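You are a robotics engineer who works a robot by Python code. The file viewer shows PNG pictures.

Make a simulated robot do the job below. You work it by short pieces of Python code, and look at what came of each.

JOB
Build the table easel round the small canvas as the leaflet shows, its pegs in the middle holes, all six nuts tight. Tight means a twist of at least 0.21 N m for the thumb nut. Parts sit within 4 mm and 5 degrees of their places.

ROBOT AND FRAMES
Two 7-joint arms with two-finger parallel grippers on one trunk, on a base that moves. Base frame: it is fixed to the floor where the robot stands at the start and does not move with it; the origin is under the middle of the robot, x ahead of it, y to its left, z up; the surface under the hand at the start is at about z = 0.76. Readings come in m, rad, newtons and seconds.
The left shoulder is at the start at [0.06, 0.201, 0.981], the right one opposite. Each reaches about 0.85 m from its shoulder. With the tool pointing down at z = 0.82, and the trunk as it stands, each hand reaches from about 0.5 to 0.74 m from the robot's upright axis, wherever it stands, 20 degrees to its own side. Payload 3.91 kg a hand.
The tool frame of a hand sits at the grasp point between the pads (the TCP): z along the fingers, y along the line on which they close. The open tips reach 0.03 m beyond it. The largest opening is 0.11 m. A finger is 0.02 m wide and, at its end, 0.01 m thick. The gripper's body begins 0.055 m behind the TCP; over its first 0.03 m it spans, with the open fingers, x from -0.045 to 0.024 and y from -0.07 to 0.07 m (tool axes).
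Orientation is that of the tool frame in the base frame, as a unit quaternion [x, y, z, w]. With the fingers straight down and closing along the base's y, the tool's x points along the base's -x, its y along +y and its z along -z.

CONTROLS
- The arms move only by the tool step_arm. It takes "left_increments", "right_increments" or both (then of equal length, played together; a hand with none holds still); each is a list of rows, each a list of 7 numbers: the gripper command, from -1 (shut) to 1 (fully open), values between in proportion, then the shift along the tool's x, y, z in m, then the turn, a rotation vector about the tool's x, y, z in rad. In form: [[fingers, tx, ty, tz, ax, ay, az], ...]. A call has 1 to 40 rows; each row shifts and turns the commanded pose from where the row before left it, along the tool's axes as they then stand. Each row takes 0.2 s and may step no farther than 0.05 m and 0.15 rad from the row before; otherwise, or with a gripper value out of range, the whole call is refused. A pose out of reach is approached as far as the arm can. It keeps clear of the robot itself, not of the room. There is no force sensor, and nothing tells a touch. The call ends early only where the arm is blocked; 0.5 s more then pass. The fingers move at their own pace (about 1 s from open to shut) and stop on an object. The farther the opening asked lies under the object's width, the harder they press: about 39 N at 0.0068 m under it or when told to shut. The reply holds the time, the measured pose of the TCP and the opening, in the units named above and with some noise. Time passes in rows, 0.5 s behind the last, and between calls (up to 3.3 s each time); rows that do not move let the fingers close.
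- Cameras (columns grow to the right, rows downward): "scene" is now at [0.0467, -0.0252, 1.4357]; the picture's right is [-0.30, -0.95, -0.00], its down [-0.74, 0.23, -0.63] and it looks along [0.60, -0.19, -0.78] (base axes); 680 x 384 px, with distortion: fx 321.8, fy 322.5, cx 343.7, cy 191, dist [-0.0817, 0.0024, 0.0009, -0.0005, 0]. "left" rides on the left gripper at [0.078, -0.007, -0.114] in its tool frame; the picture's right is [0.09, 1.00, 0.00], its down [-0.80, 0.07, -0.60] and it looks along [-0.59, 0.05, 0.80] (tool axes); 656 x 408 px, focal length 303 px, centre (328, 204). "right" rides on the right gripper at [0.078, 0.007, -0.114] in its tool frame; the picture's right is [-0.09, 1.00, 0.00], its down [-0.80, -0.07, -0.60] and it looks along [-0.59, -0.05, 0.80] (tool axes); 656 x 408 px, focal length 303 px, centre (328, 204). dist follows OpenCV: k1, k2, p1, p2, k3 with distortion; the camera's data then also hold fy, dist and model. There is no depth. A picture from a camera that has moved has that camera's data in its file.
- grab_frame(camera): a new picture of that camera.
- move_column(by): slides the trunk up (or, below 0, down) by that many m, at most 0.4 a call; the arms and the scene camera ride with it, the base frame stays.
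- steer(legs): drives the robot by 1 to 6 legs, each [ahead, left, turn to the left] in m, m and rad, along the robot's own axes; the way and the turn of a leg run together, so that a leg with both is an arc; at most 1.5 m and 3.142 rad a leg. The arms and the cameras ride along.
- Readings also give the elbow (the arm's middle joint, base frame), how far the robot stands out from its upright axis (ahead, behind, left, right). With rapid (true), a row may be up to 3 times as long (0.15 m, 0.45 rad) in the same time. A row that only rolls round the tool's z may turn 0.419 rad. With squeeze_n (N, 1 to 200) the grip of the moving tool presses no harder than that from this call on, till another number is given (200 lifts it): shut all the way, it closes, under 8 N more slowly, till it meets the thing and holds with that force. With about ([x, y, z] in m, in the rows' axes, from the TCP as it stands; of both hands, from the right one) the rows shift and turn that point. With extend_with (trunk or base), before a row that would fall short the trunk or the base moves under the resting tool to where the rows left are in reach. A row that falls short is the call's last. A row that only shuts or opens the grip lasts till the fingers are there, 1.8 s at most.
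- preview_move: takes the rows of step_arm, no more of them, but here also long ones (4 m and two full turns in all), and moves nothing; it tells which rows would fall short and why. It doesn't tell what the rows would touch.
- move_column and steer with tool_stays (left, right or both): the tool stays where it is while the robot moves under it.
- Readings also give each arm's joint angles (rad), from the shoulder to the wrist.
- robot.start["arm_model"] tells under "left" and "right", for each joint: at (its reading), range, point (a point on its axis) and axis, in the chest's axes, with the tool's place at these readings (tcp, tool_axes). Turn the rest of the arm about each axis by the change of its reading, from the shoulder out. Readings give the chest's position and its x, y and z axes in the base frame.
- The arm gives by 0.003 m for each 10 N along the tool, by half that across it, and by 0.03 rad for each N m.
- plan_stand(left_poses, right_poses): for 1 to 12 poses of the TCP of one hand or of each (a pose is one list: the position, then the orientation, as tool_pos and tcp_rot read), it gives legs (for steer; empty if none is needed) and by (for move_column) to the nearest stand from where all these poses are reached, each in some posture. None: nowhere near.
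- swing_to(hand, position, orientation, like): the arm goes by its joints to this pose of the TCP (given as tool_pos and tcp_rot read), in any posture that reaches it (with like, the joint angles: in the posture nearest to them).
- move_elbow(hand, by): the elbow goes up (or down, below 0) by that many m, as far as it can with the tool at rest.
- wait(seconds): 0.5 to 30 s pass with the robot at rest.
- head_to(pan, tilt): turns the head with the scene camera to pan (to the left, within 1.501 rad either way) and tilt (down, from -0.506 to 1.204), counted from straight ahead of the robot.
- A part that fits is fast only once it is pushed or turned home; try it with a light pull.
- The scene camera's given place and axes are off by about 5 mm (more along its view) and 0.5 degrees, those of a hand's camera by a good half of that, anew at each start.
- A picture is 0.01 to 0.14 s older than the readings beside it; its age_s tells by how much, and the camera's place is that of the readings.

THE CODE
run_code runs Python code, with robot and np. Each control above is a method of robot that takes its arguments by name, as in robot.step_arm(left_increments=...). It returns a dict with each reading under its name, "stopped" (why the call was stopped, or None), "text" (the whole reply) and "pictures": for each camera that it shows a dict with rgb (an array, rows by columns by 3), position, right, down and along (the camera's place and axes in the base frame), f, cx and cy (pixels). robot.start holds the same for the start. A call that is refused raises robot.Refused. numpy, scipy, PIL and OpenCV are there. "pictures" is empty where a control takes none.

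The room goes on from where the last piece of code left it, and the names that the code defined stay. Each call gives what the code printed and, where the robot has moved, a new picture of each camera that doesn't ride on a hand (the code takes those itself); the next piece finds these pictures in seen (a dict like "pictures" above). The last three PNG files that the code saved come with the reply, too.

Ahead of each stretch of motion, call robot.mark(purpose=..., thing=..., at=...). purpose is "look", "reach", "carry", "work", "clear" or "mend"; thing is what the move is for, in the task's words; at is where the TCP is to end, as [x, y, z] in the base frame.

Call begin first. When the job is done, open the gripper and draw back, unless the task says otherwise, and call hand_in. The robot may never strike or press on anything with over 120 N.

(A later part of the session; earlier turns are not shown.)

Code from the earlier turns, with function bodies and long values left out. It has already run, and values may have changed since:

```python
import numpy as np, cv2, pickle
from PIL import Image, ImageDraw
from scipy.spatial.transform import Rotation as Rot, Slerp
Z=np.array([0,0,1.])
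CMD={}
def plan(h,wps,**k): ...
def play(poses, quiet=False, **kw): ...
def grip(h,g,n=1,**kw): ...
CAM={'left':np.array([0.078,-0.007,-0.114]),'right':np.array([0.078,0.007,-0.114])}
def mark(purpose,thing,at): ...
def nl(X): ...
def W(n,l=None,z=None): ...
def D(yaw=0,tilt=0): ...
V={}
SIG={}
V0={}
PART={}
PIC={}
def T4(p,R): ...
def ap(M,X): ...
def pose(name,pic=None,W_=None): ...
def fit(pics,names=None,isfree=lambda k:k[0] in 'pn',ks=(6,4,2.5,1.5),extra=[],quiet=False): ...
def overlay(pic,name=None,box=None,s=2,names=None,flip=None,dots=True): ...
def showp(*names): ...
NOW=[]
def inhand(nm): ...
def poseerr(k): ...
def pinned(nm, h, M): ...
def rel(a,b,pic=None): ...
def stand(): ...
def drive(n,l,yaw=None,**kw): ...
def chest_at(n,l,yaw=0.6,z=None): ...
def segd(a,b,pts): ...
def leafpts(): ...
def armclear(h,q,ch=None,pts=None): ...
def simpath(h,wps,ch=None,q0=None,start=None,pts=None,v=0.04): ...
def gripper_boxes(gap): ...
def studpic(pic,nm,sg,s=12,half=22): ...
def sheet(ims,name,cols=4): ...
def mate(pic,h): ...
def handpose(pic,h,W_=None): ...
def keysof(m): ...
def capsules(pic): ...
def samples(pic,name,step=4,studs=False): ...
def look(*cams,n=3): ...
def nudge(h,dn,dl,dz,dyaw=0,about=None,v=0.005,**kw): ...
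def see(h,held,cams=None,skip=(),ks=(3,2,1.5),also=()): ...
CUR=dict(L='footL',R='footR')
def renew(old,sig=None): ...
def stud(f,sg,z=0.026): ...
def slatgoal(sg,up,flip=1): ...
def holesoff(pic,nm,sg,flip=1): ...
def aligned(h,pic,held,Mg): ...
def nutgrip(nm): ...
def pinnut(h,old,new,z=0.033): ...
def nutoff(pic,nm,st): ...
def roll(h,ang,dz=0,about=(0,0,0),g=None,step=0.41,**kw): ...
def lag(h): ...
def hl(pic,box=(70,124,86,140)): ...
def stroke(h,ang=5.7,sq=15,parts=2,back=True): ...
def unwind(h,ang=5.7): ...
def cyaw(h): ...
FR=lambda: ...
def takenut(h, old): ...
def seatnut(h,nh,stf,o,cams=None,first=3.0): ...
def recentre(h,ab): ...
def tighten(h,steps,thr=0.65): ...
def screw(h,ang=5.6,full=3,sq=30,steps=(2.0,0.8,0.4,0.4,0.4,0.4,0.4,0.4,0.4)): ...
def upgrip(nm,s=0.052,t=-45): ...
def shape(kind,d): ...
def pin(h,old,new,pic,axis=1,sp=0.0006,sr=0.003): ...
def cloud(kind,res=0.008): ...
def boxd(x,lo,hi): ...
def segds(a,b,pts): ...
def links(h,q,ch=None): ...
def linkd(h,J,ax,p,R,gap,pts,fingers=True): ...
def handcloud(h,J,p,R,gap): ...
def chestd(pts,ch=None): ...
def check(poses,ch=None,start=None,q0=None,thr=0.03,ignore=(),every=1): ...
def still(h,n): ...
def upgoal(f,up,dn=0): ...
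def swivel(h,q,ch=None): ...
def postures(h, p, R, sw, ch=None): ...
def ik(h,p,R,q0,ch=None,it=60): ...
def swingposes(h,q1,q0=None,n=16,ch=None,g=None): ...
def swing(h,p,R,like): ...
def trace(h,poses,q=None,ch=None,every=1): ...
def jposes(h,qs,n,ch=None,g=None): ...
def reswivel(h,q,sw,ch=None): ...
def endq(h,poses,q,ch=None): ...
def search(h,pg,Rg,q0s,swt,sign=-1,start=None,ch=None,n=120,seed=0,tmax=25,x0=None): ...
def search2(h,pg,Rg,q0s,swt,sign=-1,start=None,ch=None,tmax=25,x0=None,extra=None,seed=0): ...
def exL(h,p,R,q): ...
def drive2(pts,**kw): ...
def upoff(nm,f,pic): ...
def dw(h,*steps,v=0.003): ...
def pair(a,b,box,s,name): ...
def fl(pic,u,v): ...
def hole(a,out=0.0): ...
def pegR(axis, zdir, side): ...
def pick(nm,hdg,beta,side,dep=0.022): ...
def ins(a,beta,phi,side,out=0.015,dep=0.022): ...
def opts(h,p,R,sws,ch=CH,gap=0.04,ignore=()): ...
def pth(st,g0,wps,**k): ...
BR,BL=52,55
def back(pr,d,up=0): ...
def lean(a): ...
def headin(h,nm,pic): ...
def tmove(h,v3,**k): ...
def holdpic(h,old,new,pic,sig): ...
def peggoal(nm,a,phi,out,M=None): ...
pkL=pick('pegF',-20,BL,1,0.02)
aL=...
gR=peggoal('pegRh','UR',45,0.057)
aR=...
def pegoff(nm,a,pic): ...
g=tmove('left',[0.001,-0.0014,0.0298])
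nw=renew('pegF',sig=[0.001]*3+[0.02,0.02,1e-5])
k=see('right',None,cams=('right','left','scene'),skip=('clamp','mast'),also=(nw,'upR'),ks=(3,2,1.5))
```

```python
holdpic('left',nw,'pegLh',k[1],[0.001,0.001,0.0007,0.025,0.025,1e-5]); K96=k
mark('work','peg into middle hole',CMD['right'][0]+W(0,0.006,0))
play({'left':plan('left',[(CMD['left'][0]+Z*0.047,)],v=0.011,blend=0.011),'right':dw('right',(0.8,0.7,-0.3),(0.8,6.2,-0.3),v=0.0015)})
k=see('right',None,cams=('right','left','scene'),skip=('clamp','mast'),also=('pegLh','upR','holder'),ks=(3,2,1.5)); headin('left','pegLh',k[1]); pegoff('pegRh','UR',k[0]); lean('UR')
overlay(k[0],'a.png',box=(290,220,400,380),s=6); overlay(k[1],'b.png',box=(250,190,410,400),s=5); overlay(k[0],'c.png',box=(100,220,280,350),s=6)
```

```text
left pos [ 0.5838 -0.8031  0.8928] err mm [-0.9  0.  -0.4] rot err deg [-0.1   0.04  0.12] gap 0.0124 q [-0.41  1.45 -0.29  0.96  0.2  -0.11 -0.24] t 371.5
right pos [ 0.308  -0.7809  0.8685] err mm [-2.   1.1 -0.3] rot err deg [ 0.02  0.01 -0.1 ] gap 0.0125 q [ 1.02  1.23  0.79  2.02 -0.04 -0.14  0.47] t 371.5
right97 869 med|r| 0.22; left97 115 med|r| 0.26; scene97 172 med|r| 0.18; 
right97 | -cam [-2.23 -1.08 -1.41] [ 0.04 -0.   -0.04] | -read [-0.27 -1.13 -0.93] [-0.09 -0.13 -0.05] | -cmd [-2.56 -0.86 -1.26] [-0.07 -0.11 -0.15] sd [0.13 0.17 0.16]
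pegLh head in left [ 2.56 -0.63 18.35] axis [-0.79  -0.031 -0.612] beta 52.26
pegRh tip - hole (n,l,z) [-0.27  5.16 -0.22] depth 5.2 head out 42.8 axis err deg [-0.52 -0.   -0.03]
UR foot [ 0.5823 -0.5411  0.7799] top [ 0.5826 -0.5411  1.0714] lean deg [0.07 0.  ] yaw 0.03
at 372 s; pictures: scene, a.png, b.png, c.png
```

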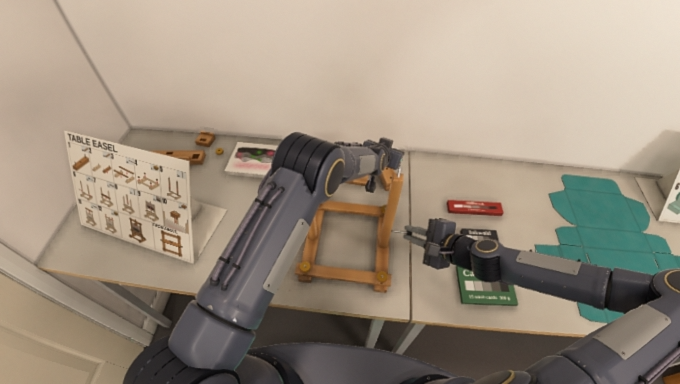

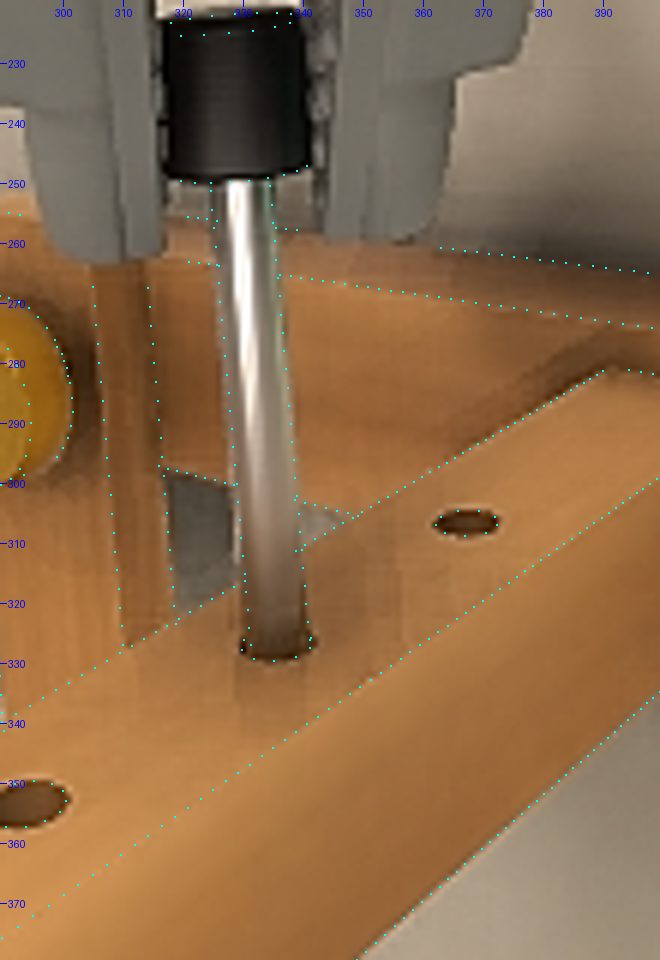

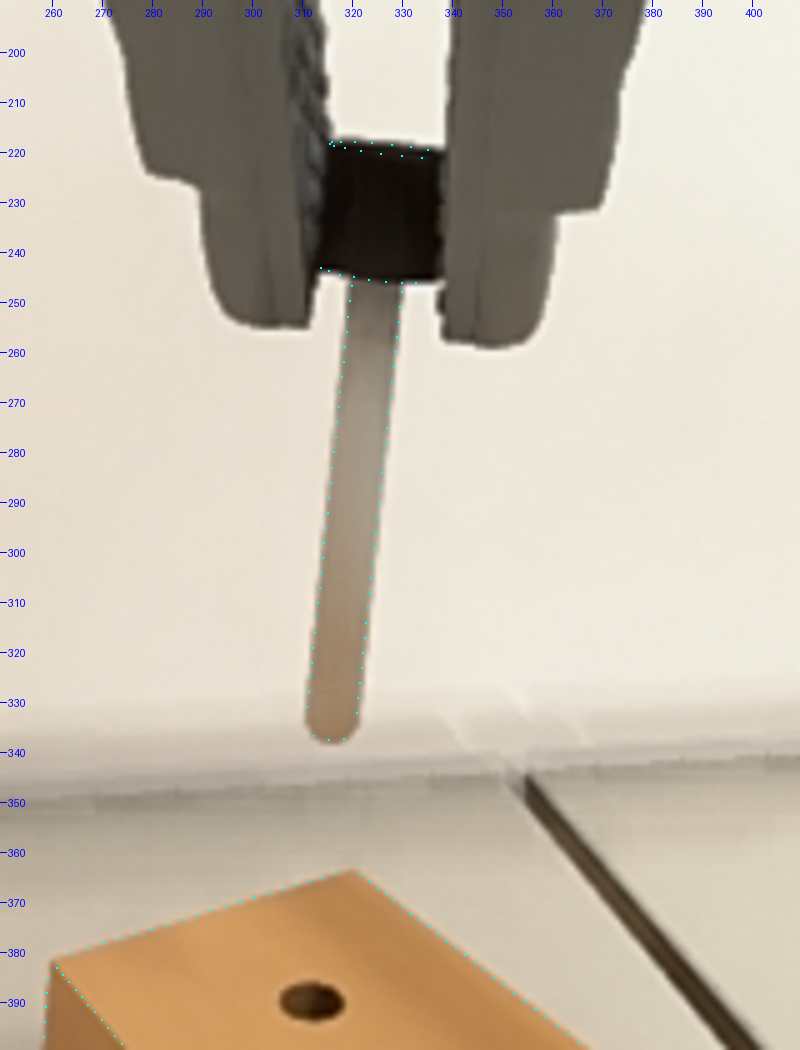

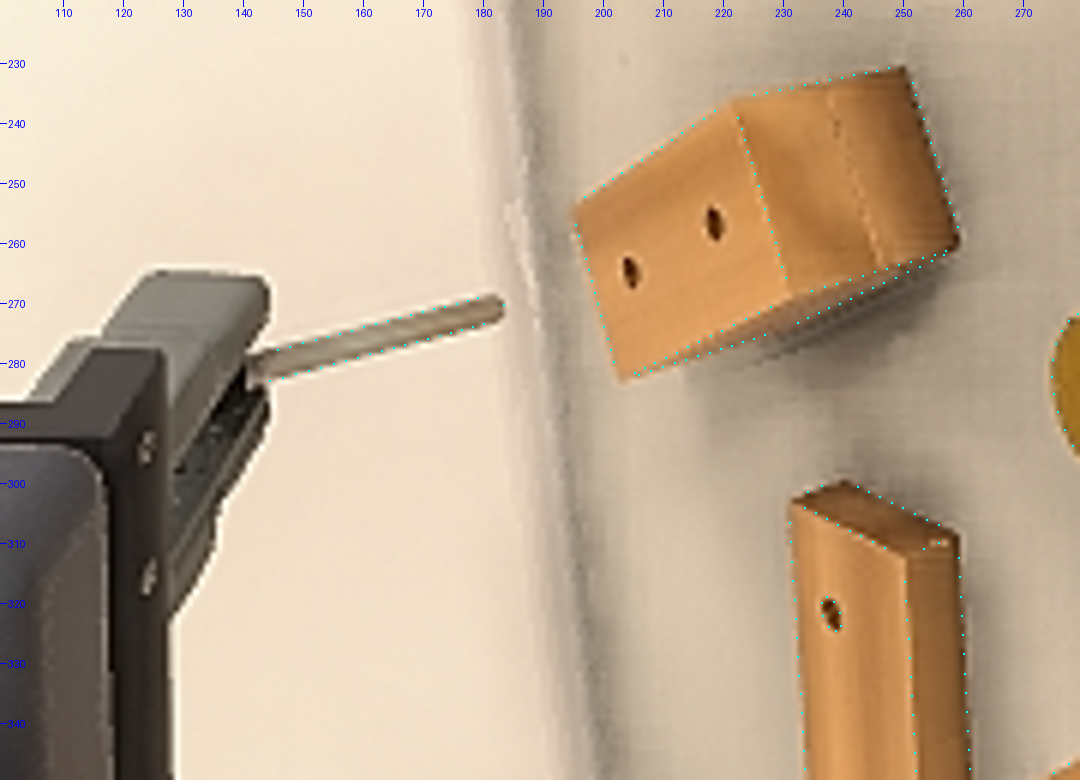

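```python
def slerp(R0,R1,s): return R0*Rot.from_rotvec((R0.inv()*R1).as_rotvec()*s)
for phi in (35,45):
    gL=peggoal('pegLh','UL',phi,0.057); R0=D(-12,BL)
    wl=[(W(0.68,-0.472,0.905),D(-18,BL)),(W(0.60,-0.444,0.905),R0),(W(0.52,-0.42,0.905),R0),(W(0.505,-0.33,0.90),slerp(R0,gL[1],0.3)),(W(0.53,-0.245,0.88),slerp(R0,gL[1],0.8)),(gL[0]+W(0.002,0.02,0.002),gL[1]),(gL[0]+W(0.002,0,0),gL[1])]
    aL=plan('left',wl,v=0.03,blend=0.03)
    trace('left',aL,every=4)
    q1=check({'left':aL},thr=0.04); print(nl(gL[0]))
```

```text
0 [-0.41  1.41 -0.27  1.05  0.19 -0.15 -0.24] 4 0.0000 [ 0.46 -0.38  1.23]
  4 [-0.44  1.18 -0.23  1.62  0.15 -0.5  -0.23] 7 0.0000 [ 0.44 -0.36  1.3 ]
  8 [-0.51  1.09 -0.23  2.05  0.26 -0.84 -0.19] 7 0.0000 [ 0.41 -0.36  1.33]
  12 [-0.45  1.05 -0.2   2.37  0.2  -1.1  -0.05] 10 0.0000 [ 0.42 -0.34  1.33]
  16 [-0.05  0.85 -0.17  2.41 -0.17 -0.86  0.27] 14 0.0000 [ 0.4  -0.21  1.34]
  20 [ 0.36  0.75  0.04  2.29 -0.52 -0.5   0.72] 22 0.0000 [ 0.36 -0.12  1.34]
  24 [ 1.    0.87  0.61  2.11 -0.94 -0.04  1.21] 45 0.0001 [0.28 0.   1.26]
  28 [ 1.2   1.17  0.93  1.85 -0.79  0.33  1.28] 67 0.0000 [0.26 0.04 1.16]
  29 [ 1.16  1.16  0.9   1.86 -0.8   0.28  1.32] 66 0.0000 [0.27 0.03 1.16]
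rows 30 ik err 0.0001 {'left': ([1.16, 1.16, 0.9, 1.86, -0.8, 0.28, 1.32], [0.27, 0.03, 1.16])}
   pegLh-upL 9@29; l.wrist-upR 20@2; l.wrist-upL 21@4; l.body-upR 23@4; l.body-upL 24@9; pegLh-holder 30@0; l.finger-upL 30@19; l.fore-upL 31@3; pegLh-footL_33 36@17; l.fore-upR 37@2
[ 0.5747 -0.2535  0.8683]
  0 [-0.41  1.41 -0.27  1.05  0.19 -0.15 -0.24] 4 0.0000 [ 0.46 -0.38  1.23]
  4 [-0.44  1.18 -0.23  1.63  0.15 -0.51 -0.23] 7 0.0000 [ 0.44 -0.36  1.3 ]
  8 [-0.51  1.08 -0.23  2.06  0.27 -0.84 -0.19] 7 0.0000 [ 0.41 -0.36  1.33]
  12 [-0.43  1.05 -0.2   2.37  0.17 -1.11 -0.04] 10 0.0000 [ 0.42 -0.33  1.33]
  16 [ 0.01  0.86 -0.18  2.41 -0.29 -0.91  0.32] 13 0.0000 [ 0.41 -0.2   1.34]
  20 [ 0.42  0.78  0.02  2.28 -0.73 -0.61  0.85] 20 0.0000 [ 0.36 -0.1   1.32]
  24 [ 0.89  0.85  0.37  2.08 -1.42 -0.35  1.7 ] 34 0.0001 [ 0.31 -0.02  1.27]
  28 [ 0.85  0.96  0.39  1.91 -1.73 -0.4   2.33] 37 0.0000 [ 0.33 -0.02  1.24]
rows 29 ik err 0.0001 {'left': ([0.85, 0.96, 0.39, 1.91, -1.73, -0.4, 2.33], [0.33, -0.02, 1.24])}
   pegLh-upL 9@28; l.wrist-upR 20@2; l.wrist-upL 21@4; l.body-upR 23@4; l.body-upL 24@9; l.finger-upL 29@18; pegLh-holder 30@0; l.fore-upL 31@3; l.fore-upR 38@2; pegLh-footL_33 38@17
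[ 0.573  -0.2535  0.8668]
at 372 s; pictures: none, as the robot has not moved
```

```python
gL=peggoal('pegLh','UL',33,0.057)
wl=[(W(0.68,-0.472,0.905),D(-18,BL)),(W(0.60,-0.444,0.905),R0),(W(0.52,-0.42,0.905),R0),(W(0.505,-0.33,0.90),slerp(R0,gL[1],0.3)),(W(0.53,-0.245,0.88),slerp(R0,gL[1],0.8)),(gL[0]+W(0.002,0.02,0.002),gL[1]),(gL[0]+W(0.002,0,0),gL[1])]
aL=plan('left',wl,v=0.03,blend=0.03)
mark('work','pegs into middle holes',CMD['right'][0]+W(0,0.027,0))
play({'left':aL,'right':dw('right',(0.1,27.3,0.2),v=0.003)})
k=see('right',None,cams=('right','left','scene'),skip=('clamp','mast'),also=('upR','upL'),ks=(4,3,2,1.5)); poseerr(k[1]); pegoff('pegRh','UR',k[0]); pegoff('pegLh','UL',k[1]); lean('UR'); lean('UL')
overlay(k[0],'a.png',box=(250,200,450,380),s=5); overlay(k[1],'b.png',s=2); overlay(k[2],'c.png',box=(260,190,460,300),s=6)
```

```text
left pos [ 0.4422 -0.4466  0.8689] err mm [-1.7  0.8  0.3] rot err deg [-0.04 -0.12  0.05] gap 0.0125 q [ 1.1   1.1   0.84  1.85 -0.6   0.28  1.19] t 378.6
right pos [ 0.3198 -0.7564  0.8683] err mm [-0.3  0.2 -0.7] rot err deg [-0.06 -0.2  -0.19] gap 0.0125 q [ 0.95  1.25  0.78  2.03 -0.02 -0.22  0.48] t 378.6
right98 490 med|r| 0.29; left98 522 med|r| 0.24; scene98 283 med|r| 0.29; 
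right98 | -cam [-2.71 -1.38 -0.47] [-0.02  0.08 -0.19] | -read [-2.67 -0.86  0.48] [-0.03  0.15 -0.15] | -cmd [-3.06 -0.78 -0.25] [-0.01 -0.06 -0.34] sd [0.12 0.21 0.13]
left98 | -cam [-1.63 -0.02 -2.  ] [ 0.05  0.08 -0.02] | -read [ 0.3   1.68 -0.84] [ 0.13  0.17 -0.03] | -cmd [-1.62  1.77 -0.56] [0.14 0.04 0.02] sd [0.14 0.19 0.14]
pegRh tip - hole (n,l,z) [ 0.62 33.57  1.43] depth 33.6 head out 14.4 axis err deg [ 0.03  0.   -0.7 ]
pegLh tip - hole (n,l,z) [ 0.06 10.42 -0.52] depth -10.4 head out 58.4 axis err deg [-0.35 -0.   -0.41]
UR foot [ 0.5825 -0.5411  0.7797] top [ 0.5778 -0.5449  1.0711] lean deg [-0.92 -0.73] yaw 0.38
UL foot [ 0.5833 -0.3409  0.7797] top [ 0.5828 -0.34    1.0712] lean deg [-0.1   0.18] yaw 0.45
at 379 s; pictures: scene, a.png, b.png, c.png
```

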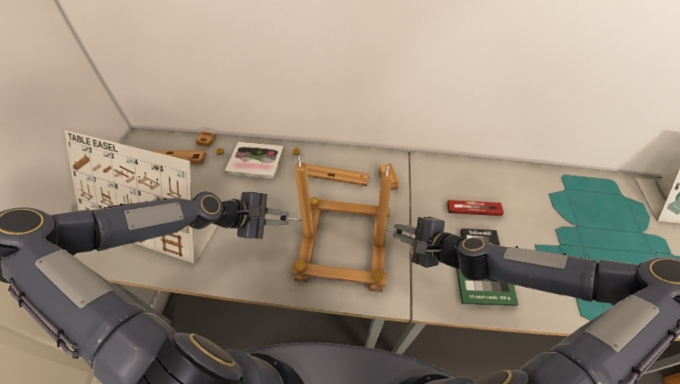

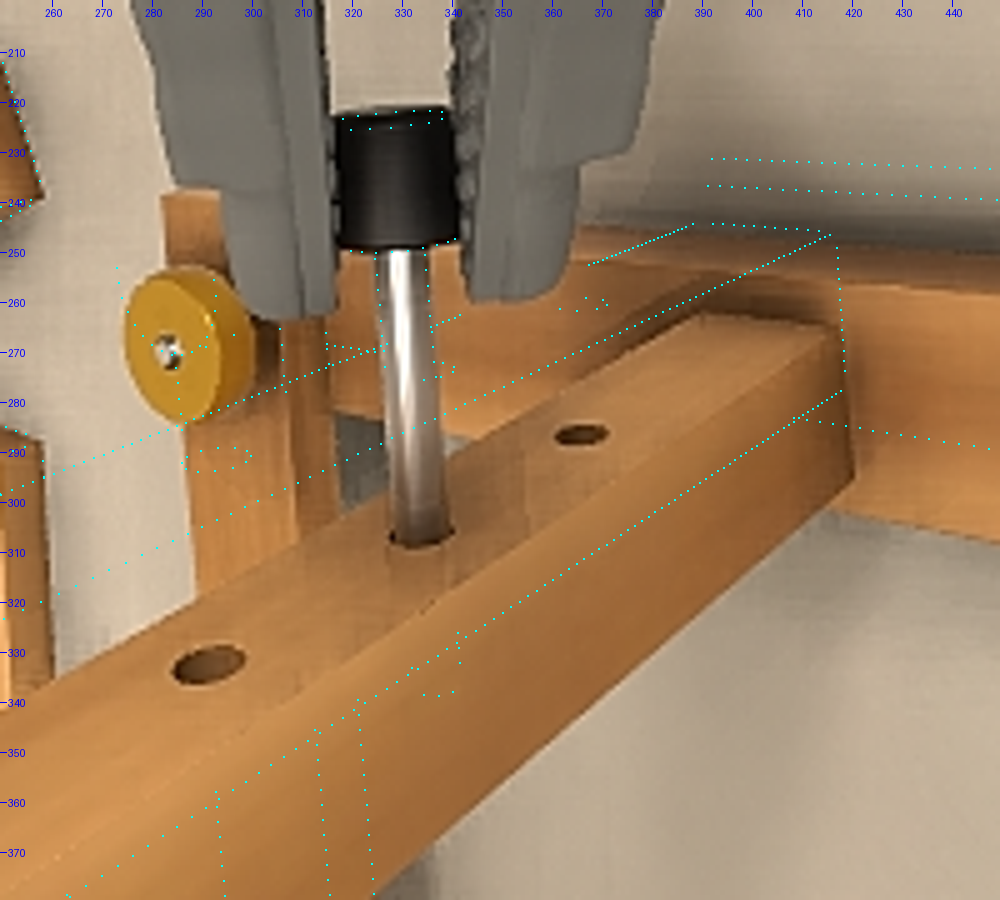

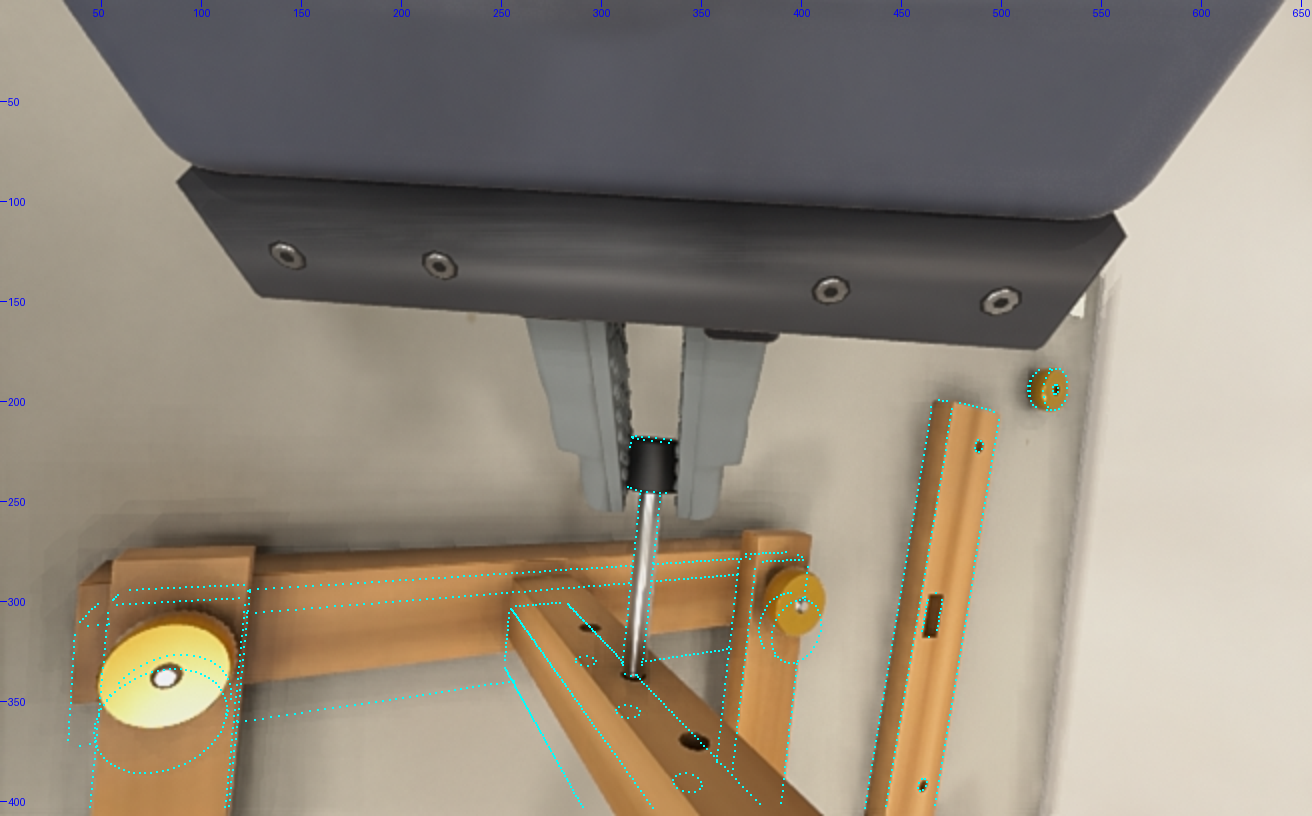

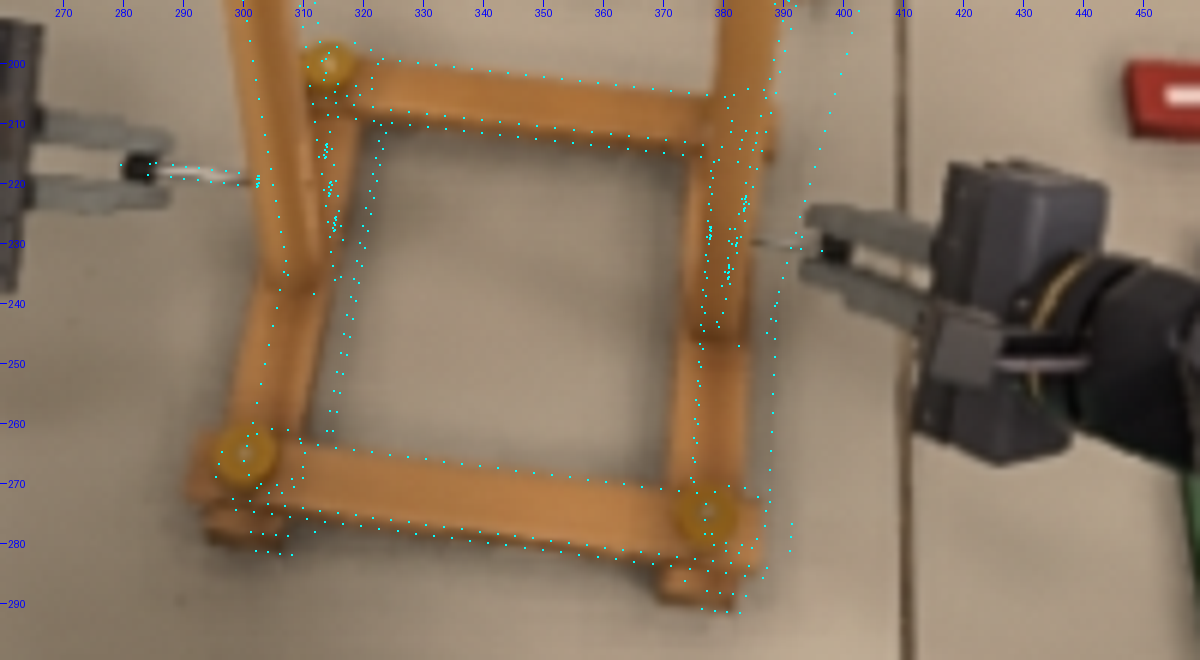

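```python
FRK=['L','R','F','N','UL','UR']
def shiftframe(dn=0,dl=0,dyaw=0,pics=(),keys=None,sig=None):
    c=(pose(CUR['L'])[:3,3]+pose(CUR['R'])[:3,3])/2; Rz=Rot.from_euler('z',dyaw,degrees=True); T=T4(c+W(dn,dl,0)/1000-Rz.apply(c),Rz); mp={}
    for a in (keys or FRK):
        o=CUR[a]; nw=renew(o); mp[o]=nw; q=PART[nw]
        if q['mode']=='table':
            x=nl(ap(T,pose(nw)[:3,3])); V['p:'+nw][:]=[x[0],x[1],V['p:'+nw][2]+np.radians(dyaw)]; V0['p:'+nw]=V['p:'+nw].copy()
        else:
            q['M']=T@q['M']
            if a in('UL','UR'): SIG['p:'+nw]=np.array([0.0003,0.003,0.003,0.02,0.02,0.02])
    for p in pics: PIC[p]['parts']=[mp.get(x,x) for x in PIC[p]['parts']]
FA=lambda: ['p:'+CUR[a] for a in FRK]
for a in('UL','UR'): V['p:'+CUR[a]][:]=0
shiftframe(0,11.5,0,k); K98=k
for x in k: V['n:'+x][:]=0
fr=FA()
fit(k,names=[x for x in NOW if x not in('clamp','mast')],isfree=lambda q:q[0]=='n' or q in fr,ks=(6,4,3,2,1.5,1.5)); poseerr(k[0]); poseerr(k[1])
showp(*[CUR[a] for a in 'LRFN']); lean('UL'); lean('UR'); pegoff('pegRh','UR',k[0]); pegoff('pegLh','UL',k[1])
overlay(k[0],'a.png',box=(250,200,450,380),s=5); overlay(k[1],'b.png',box=(240,210,420,390),s=5); overlay(k[2],'c.png',box=(260,140,460,300),s=6)
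```

```text
right98 798 med|r| 0.22; left98 1006 med|r| 0.17; scene98 290 med|r| 0.27; 
right98 | -cam [-1.87 -1.31 -0.99] [-0.    0.08 -0.18] | -read [-1.83 -0.79 -0.04] [-0.01  0.15 -0.14] | -cmd [-2.22 -0.71 -0.76] [ 0.01 -0.06 -0.33] sd [0.26 0.26 0.26]
left98 | -cam [-1.52 -0.49 -2.35] [0.05 0.05 0.06] | -read [ 0.41  1.21 -1.18] [0.13 0.14 0.06] | -cmd [-1.51  1.3  -0.91] [0.14 0.01 0.1 ] sd [0.25 0.27 0.23]
footL_41 [ 0.5835 -0.3301  0.7581] ypr [0.79 0.   0.  ] sd [0.3 0.2 1.2]
footR_42 [ 0.5827 -0.5286  0.7582] ypr [0.43 0.   0.  ] sd [0.3 0.2 1.4]
slatF_43 [ 0.6887 -0.4284  0.7798] ypr [90.01  0.    0.  ] sd [0.2 0.2 2.2]
slatN_44 [ 0.4774 -0.4311  0.7799] ypr [89.87  0.    0.  ] sd [0.2 0.3 1.7]
UL foot [ 0.5833 -0.33    0.78  ] top [ 0.5832 -0.3338  1.0715] lean deg [-0.02 -0.75] yaw 1.01
UR foot [ 0.583  -0.5276  0.7795] top [ 0.5739 -0.5265  1.0709] lean deg [-1.8   0.21] yaw 0.24
pegRh tip - hole (n,l,z) [ 2.12 18.79  0.96] depth 18.8 head out 29.2 axis err deg [-0.12 -0.    0.27]
pegLh tip - hole (n,l,z) [ 0.29  0.31 -1.3 ] depth -0.3 head out 48.3 axis err deg [-0.82 -0.01  0.52]
at 379 s; pictures: a.png, b.png, c.png
```

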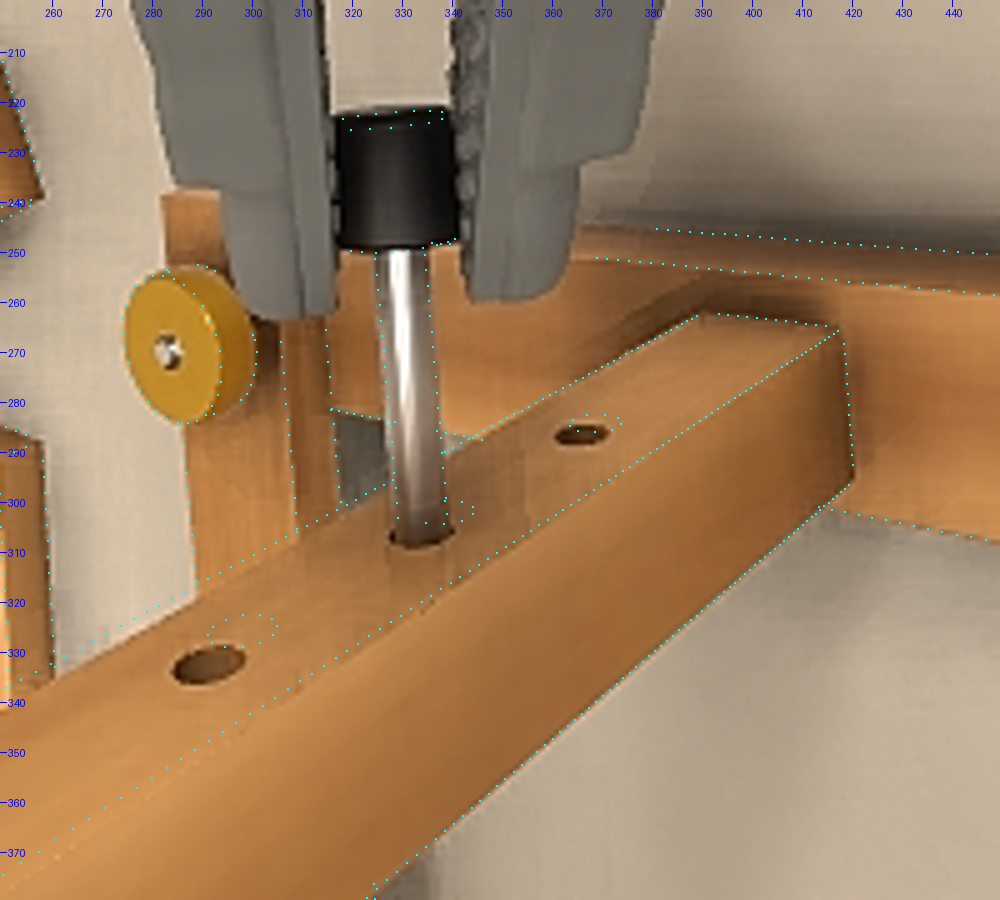

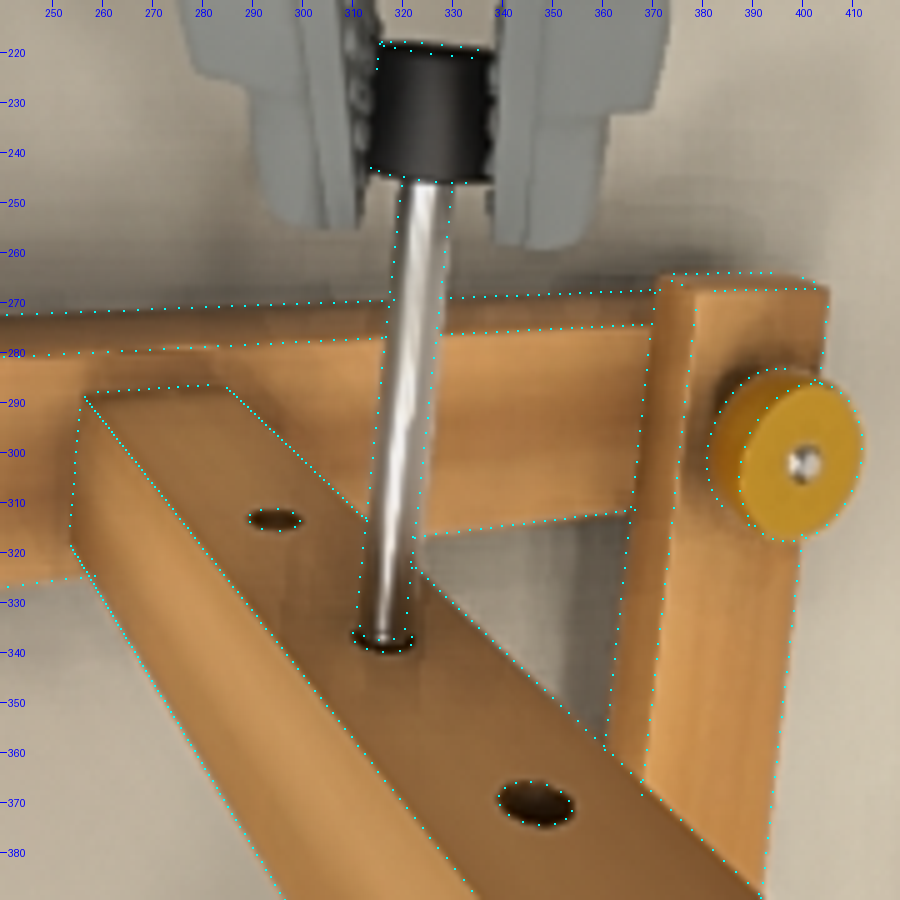

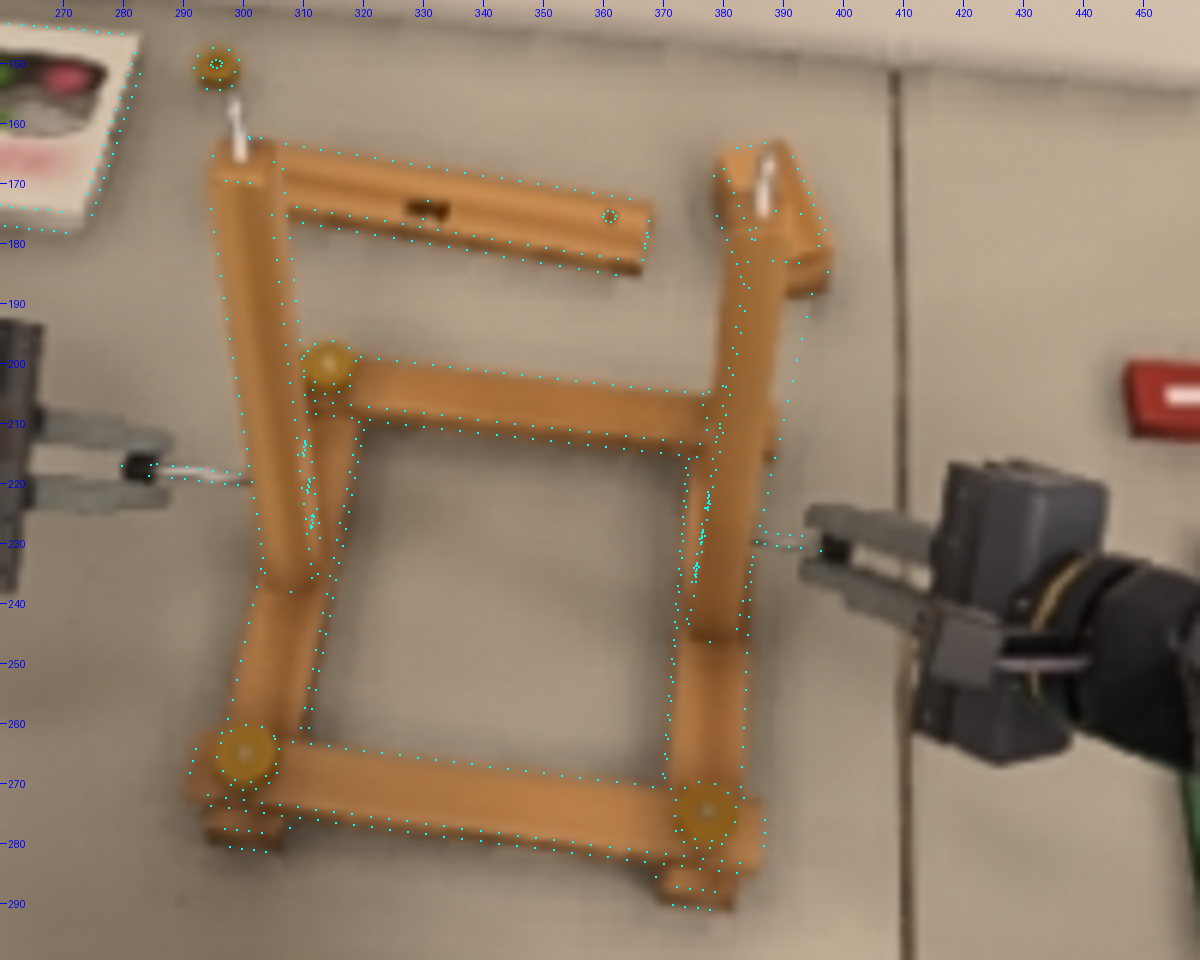

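```python
def setlean(a,dn,dl):
    nm=CUR[a]; M=upgoal(a[1],0); c=ap(M,[0,0,0.0109]); Rr=Rot.from_rotvec(np.cross(Z,W(np.radians(dn),np.radians(dl),0)))
    PART[nm]['M']=T4(c-Rr.apply(c),Rr)@M; V['p:'+nm][:]=0; SIG['p:'+nm]=np.array([0.0003,0.001,0.001,0.02,0.02,0.02])
setlean('UR',0,2.0)
fit(k,names=[x for x in NOW if x not in('clamp','mast')],isfree=lambda q:q[0]=='n' or q in fr,ks=(4,3,2,1.5,1.5)); poseerr(k[0]); poseerr(k[1])
showp(*[CUR[a] for a in 'LRFN']); lean('UL'); lean('UR'); pegoff('pegRh','UR',k[0]); pegoff('pegLh','UL',k[1])
overlay(k[0],'a.png',box=(250,200,450,380),s=5); overlay(k[1],'b.png',box=(295,315,345,355),s=20,dots=False)
```

```text
right98 885 med|r| 0.19; left98 1006 med|r| 0.17; scene98 304 med|r| 0.24; 
right98 | -cam [-1.88 -1.32 -1.17] [-0.    0.04 -0.18] | -read [-1.84 -0.8  -0.21] [-0.01  0.11 -0.13] | -cmd [-2.23 -0.72 -0.94] [ 0.01 -0.1  -0.32] sd [0.25 0.25 0.25]
left98 | -cam [-1.55 -0.5  -2.34] [0.05 0.05 0.07] | -read [ 0.38  1.2  -1.18] [0.13 0.14 0.06] | -cmd [-1.54  1.29 -0.9 ] [0.14 0.01 0.11] sd [0.25 0.27 0.23]
footL_41 [ 0.5835 -0.3301  0.7581] ypr [0.79 0.   0.  ] sd [0.3 0.2 1.2]
footR_42 [ 0.5827 -0.5286  0.7582] ypr [0.45 0.   0.  ] sd [0.3 0.2 1.4]
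slatF_43 [ 0.6886 -0.4284  0.7798] ypr [89.99  0.    0.  ] sd [0.2 0.2 2.2]
slatN_44 [ 0.4774 -0.4311  0.7799] ypr [89.89  0.    0.  ] sd [0.2 0.3 1.7]
UL foot [ 0.5833 -0.33    0.78  ] top [ 0.5831 -0.3338  1.0715] lean deg [-0.02 -0.75] yaw 1.02
UR foot [ 0.5826 -0.528   0.7801] top [ 0.584  -0.5163  1.0714] lean deg [0.27 2.3 ] yaw 0.21
pegRh tip - hole (n,l,z) [-0.29 16.39 -0.19] depth 16.4 head out 31.6 axis err deg [-0.16  0.05  2.35]
pegLh tip - hole (n,l,z) [ 0.28  0.31 -1.3 ] depth -0.3 head out 48.3 axis err deg [-0.83 -0.01  0.52]
at 379 s; pictures: a.png, b.png
```

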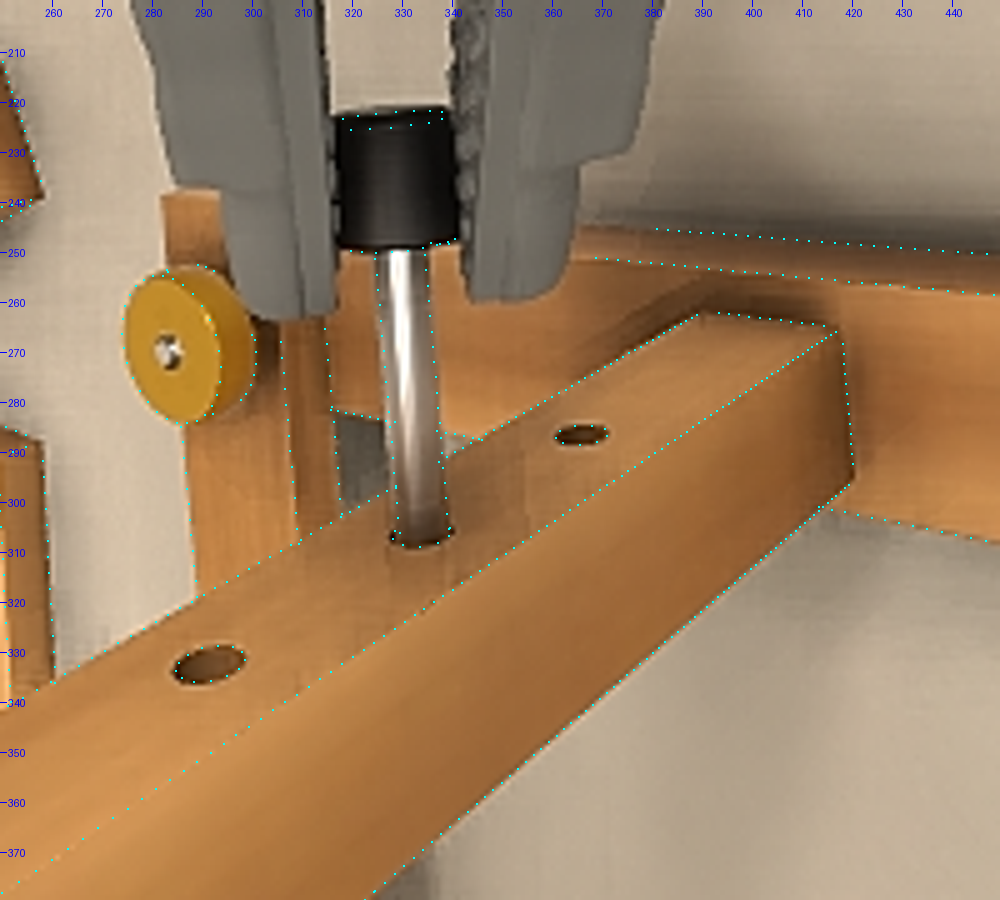

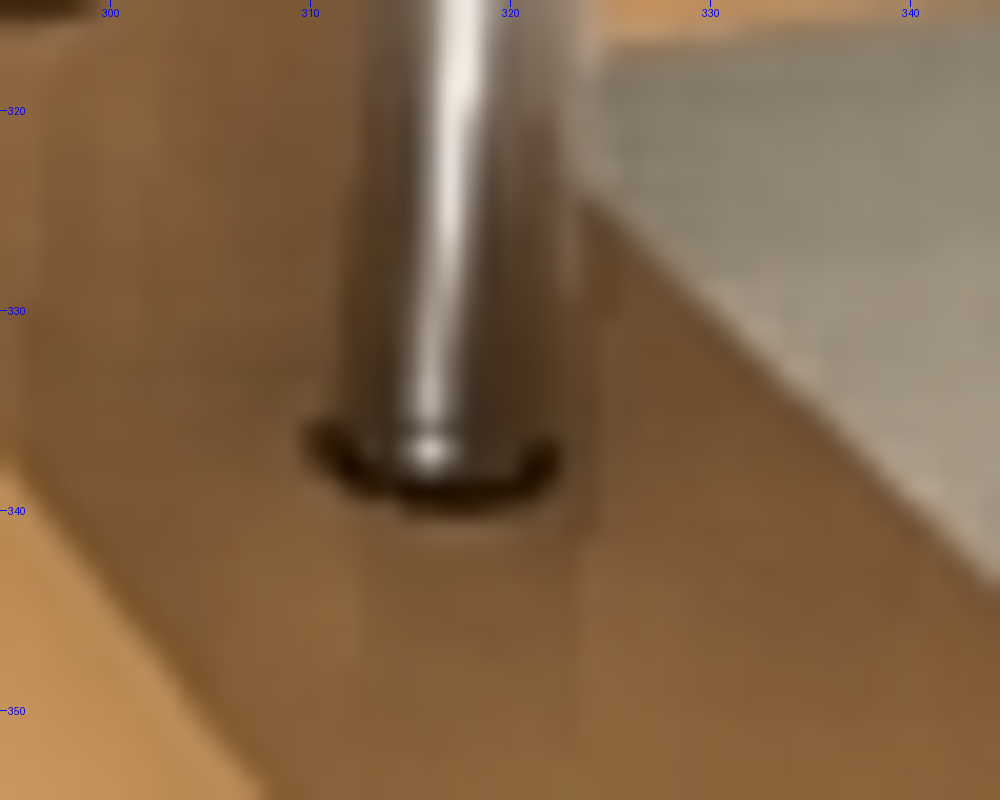

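```python
def seepegs(ks=(4,3,2,1.5),held=()):
    k=look('right','left','scene'); mp={}
    shiftframe(0,0,0,k)
    for x in k[:2]: SIG['n:'+x][:3]=0.0015
    fr=FA()+['p:'+x for x in held]
    fit(k,names=[x for x in NOW if x not in('clamp','mast')],isfree=lambda q:q[0]=='n' or q in fr,ks=ks); poseerr(k[0]); poseerr(k[1])
    showp(CUR['L'],CUR['R']); lean('UL'); lean('UR'); pegoff('pegRh','UR',k[0]); pegoff('pegLh','UL',k[1])
    a=overlay(k[0],None,box=(265,205,425,375),s=4); b=overlay(k[1],None,box=(245,205,405,375),s=4); Image.fromarray(np.hstack([np.array(a),np.array(b)])).save('a.png'); return k
mark('work','pegs into middle holes',CMD['left'][0]+W(0,-0.01,0))
play({'left':dw('left',(-0.2,0.3,1.3),(-0.2,-9.5,1.1),v=0.0016)})
setlean('UL',0,0)
k=seepegs()
```

```text
left pos [ 0.4386 -0.4562  0.8687] err mm [-1.7 -0.  -1. ] rot err deg [ 0.07 -0.03  0.13] gap 0.0125 q [ 1.07  1.1   0.82  1.87 -0.59  0.24  1.21] t 380.3
right99 877 med|r| 0.18; left99 978 med|r| 0.17; scene99 308 med|r| 0.25; 
right99 | -cam [-1.84 -1.36 -1.2 ] [-0.    0.03 -0.17] | -read [-1.87 -0.85 -0.24] [-0.    0.1  -0.06] | -cmd [-2.33 -0.58 -1.07] [ 0.02 -0.12 -0.25] sd [0.28 0.27 0.27]
left99 | -cam [-1.64 -0.08 -1.51] [ 0.02 -0.01  0.04] | -read [-1.26  1.83 -0.35] [-0.02 -0.04  0.12] | -cmd [-2.81  1.17 -1.37] [ 0.05 -0.04  0.25] sd [0.26 0.27 0.23]
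footL_47 [ 0.5834 -0.3301  0.7581] ypr [0.79 0.   0.  ] sd [0.3 0.2 1.3]
footR_48 [ 0.5827 -0.5287  0.7582] ypr [0.45 0.   0.  ] sd [0.3 0.2 1.4]
UL foot [ 0.583  -0.3301  0.7799] top [ 0.5825 -0.3326  1.0714] lean deg [-0.1 -0.5] yaw 1.27
UR foot [ 0.5825 -0.5282  0.7802] top [ 0.5832 -0.5176  1.0715] lean deg [0.13 2.07] yaw 0.18
pegRh tip - hole (n,l,z) [-0.21 16.98 -0.35] depth 17.0 head out 31.0 axis err deg [-0.26  0.04  2.13]
pegLh tip - hole (n,l,z) [-0.6  -9.61 -0.41] depth 9.6 head out 38.4 axis err deg [-0.93 -0.02  0.35]
at 380 s; pictures: scene, a.png
```

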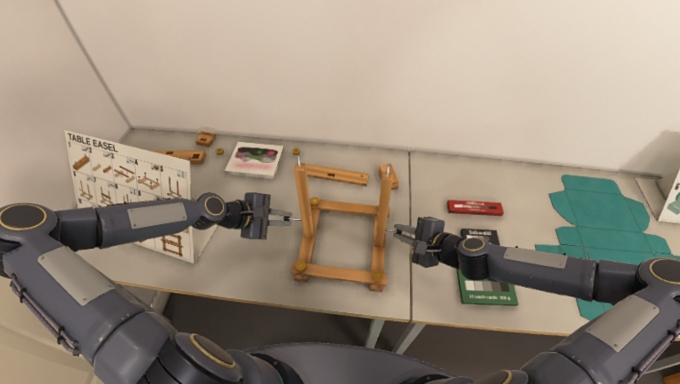

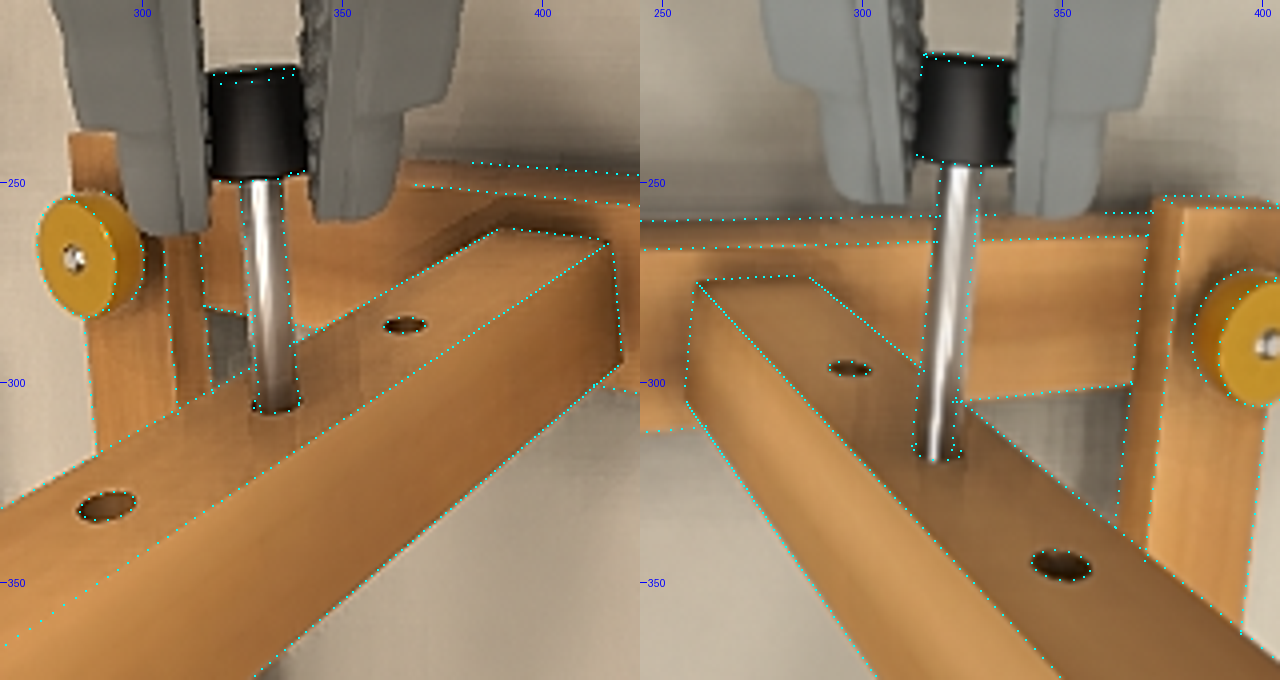

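```python
def pegmove(h,a,dn,dz,dip,adv,dyaw=0,v=0.0018):
    p,R=CMD[h]; c,ax=hole(a,-0.011); Rr=Rot.from_euler('z',dyaw,degrees=True)*Rot.from_rotvec(np.cross(Z,ax)/np.linalg.norm(np.cross(Z,ax))*np.radians(dip))
    p1=c+Rr.apply(p-c)+W(dn,0,dz)/1000; hz=ax.copy(); hz[2]=0; hz/=np.linalg.norm(hz)
    return plan(h,[(p1+hz*min(adv,0.5)/1000,Rr*R),(p1+hz*adv/1000,)],v=v,ease=False)
play({'right':pegmove('right','UR',0.2,0.8,1.1,5),'left':pegmove('left','UL',0.5,0.9,1.0,9,0.4)})
k=seepegs()
```

```text
right pos [ 0.3215 -0.7515  0.87  ] err mm [-0.7  0.3 -1. ] rot err deg [-0.48 -0.08 -0.34] gap 0.0125 q [ 0.91  1.24  0.77  2.05  0.   -0.26  0.48] t 381.7
left pos [ 0.4369 -0.4612  0.8707] err mm [-0.2  3.6 -1.1] rot err deg [-0.13  0.05  0.08] gap 0.0125 q [ 1.03  1.07  0.78  1.89 -0.59  0.2   1.24] t 381.7
right100 784 med|r| 0.24; left100 911 med|r| 0.22; scene100 294 med|r| 0.25; 
right100 | -cam [-1.47 -0.91 -0.66] [ 0.05  0.01 -0.14] | -read [-1.7  -0.54 -0.27] [-0.06  0.   -0.27] | -cmd [-2.49 -0.49 -1.27] [-0.48 -0.25 -0.61] sd [0.28 0.27 0.27]
left100 | -cam [-1.69  0.14 -2.33] [ 0.03 -0.04  0.07] | -read [-0.43  1.4  -0.4 ] [ 0.15  0.18 -0.02] | -cmd [-1.96  4.72 -1.5 ] [0.01 0.18 0.06] sd [0.27 0.28 0.23]
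footL_53 [ 0.5835 -0.3283  0.7581] ypr [0.75 0.   0.  ] sd [0.3 0.2 1.3]
footR_54 [ 0.583  -0.527   0.7582] ypr [0.54 0.   0.  ] sd [0.3 0.2 1.5]
UL foot [ 0.5854 -0.3307  0.7796] top [ 0.5772 -0.3362  1.0709] lean deg [-1.62 -1.08] yaw 1.39
UR foot [ 0.5828 -0.5261  0.7802] top [ 0.5847 -0.5132  1.0714] lean deg [0.37 2.52] yaw 0.1
pegRh tip - hole (n,l,z) [-0.35 19.22 -0.49] depth 19.2 head out 28.8 axis err deg [0.03 0.03 0.98]
pegLh tip - hole (n,l,z) [  0.34 -13.7    0.67] depth 13.7 head out 34.3 axis err deg [-0.85 -0.01 -0.06]
at 382 s; pictures: scene, a.png
```

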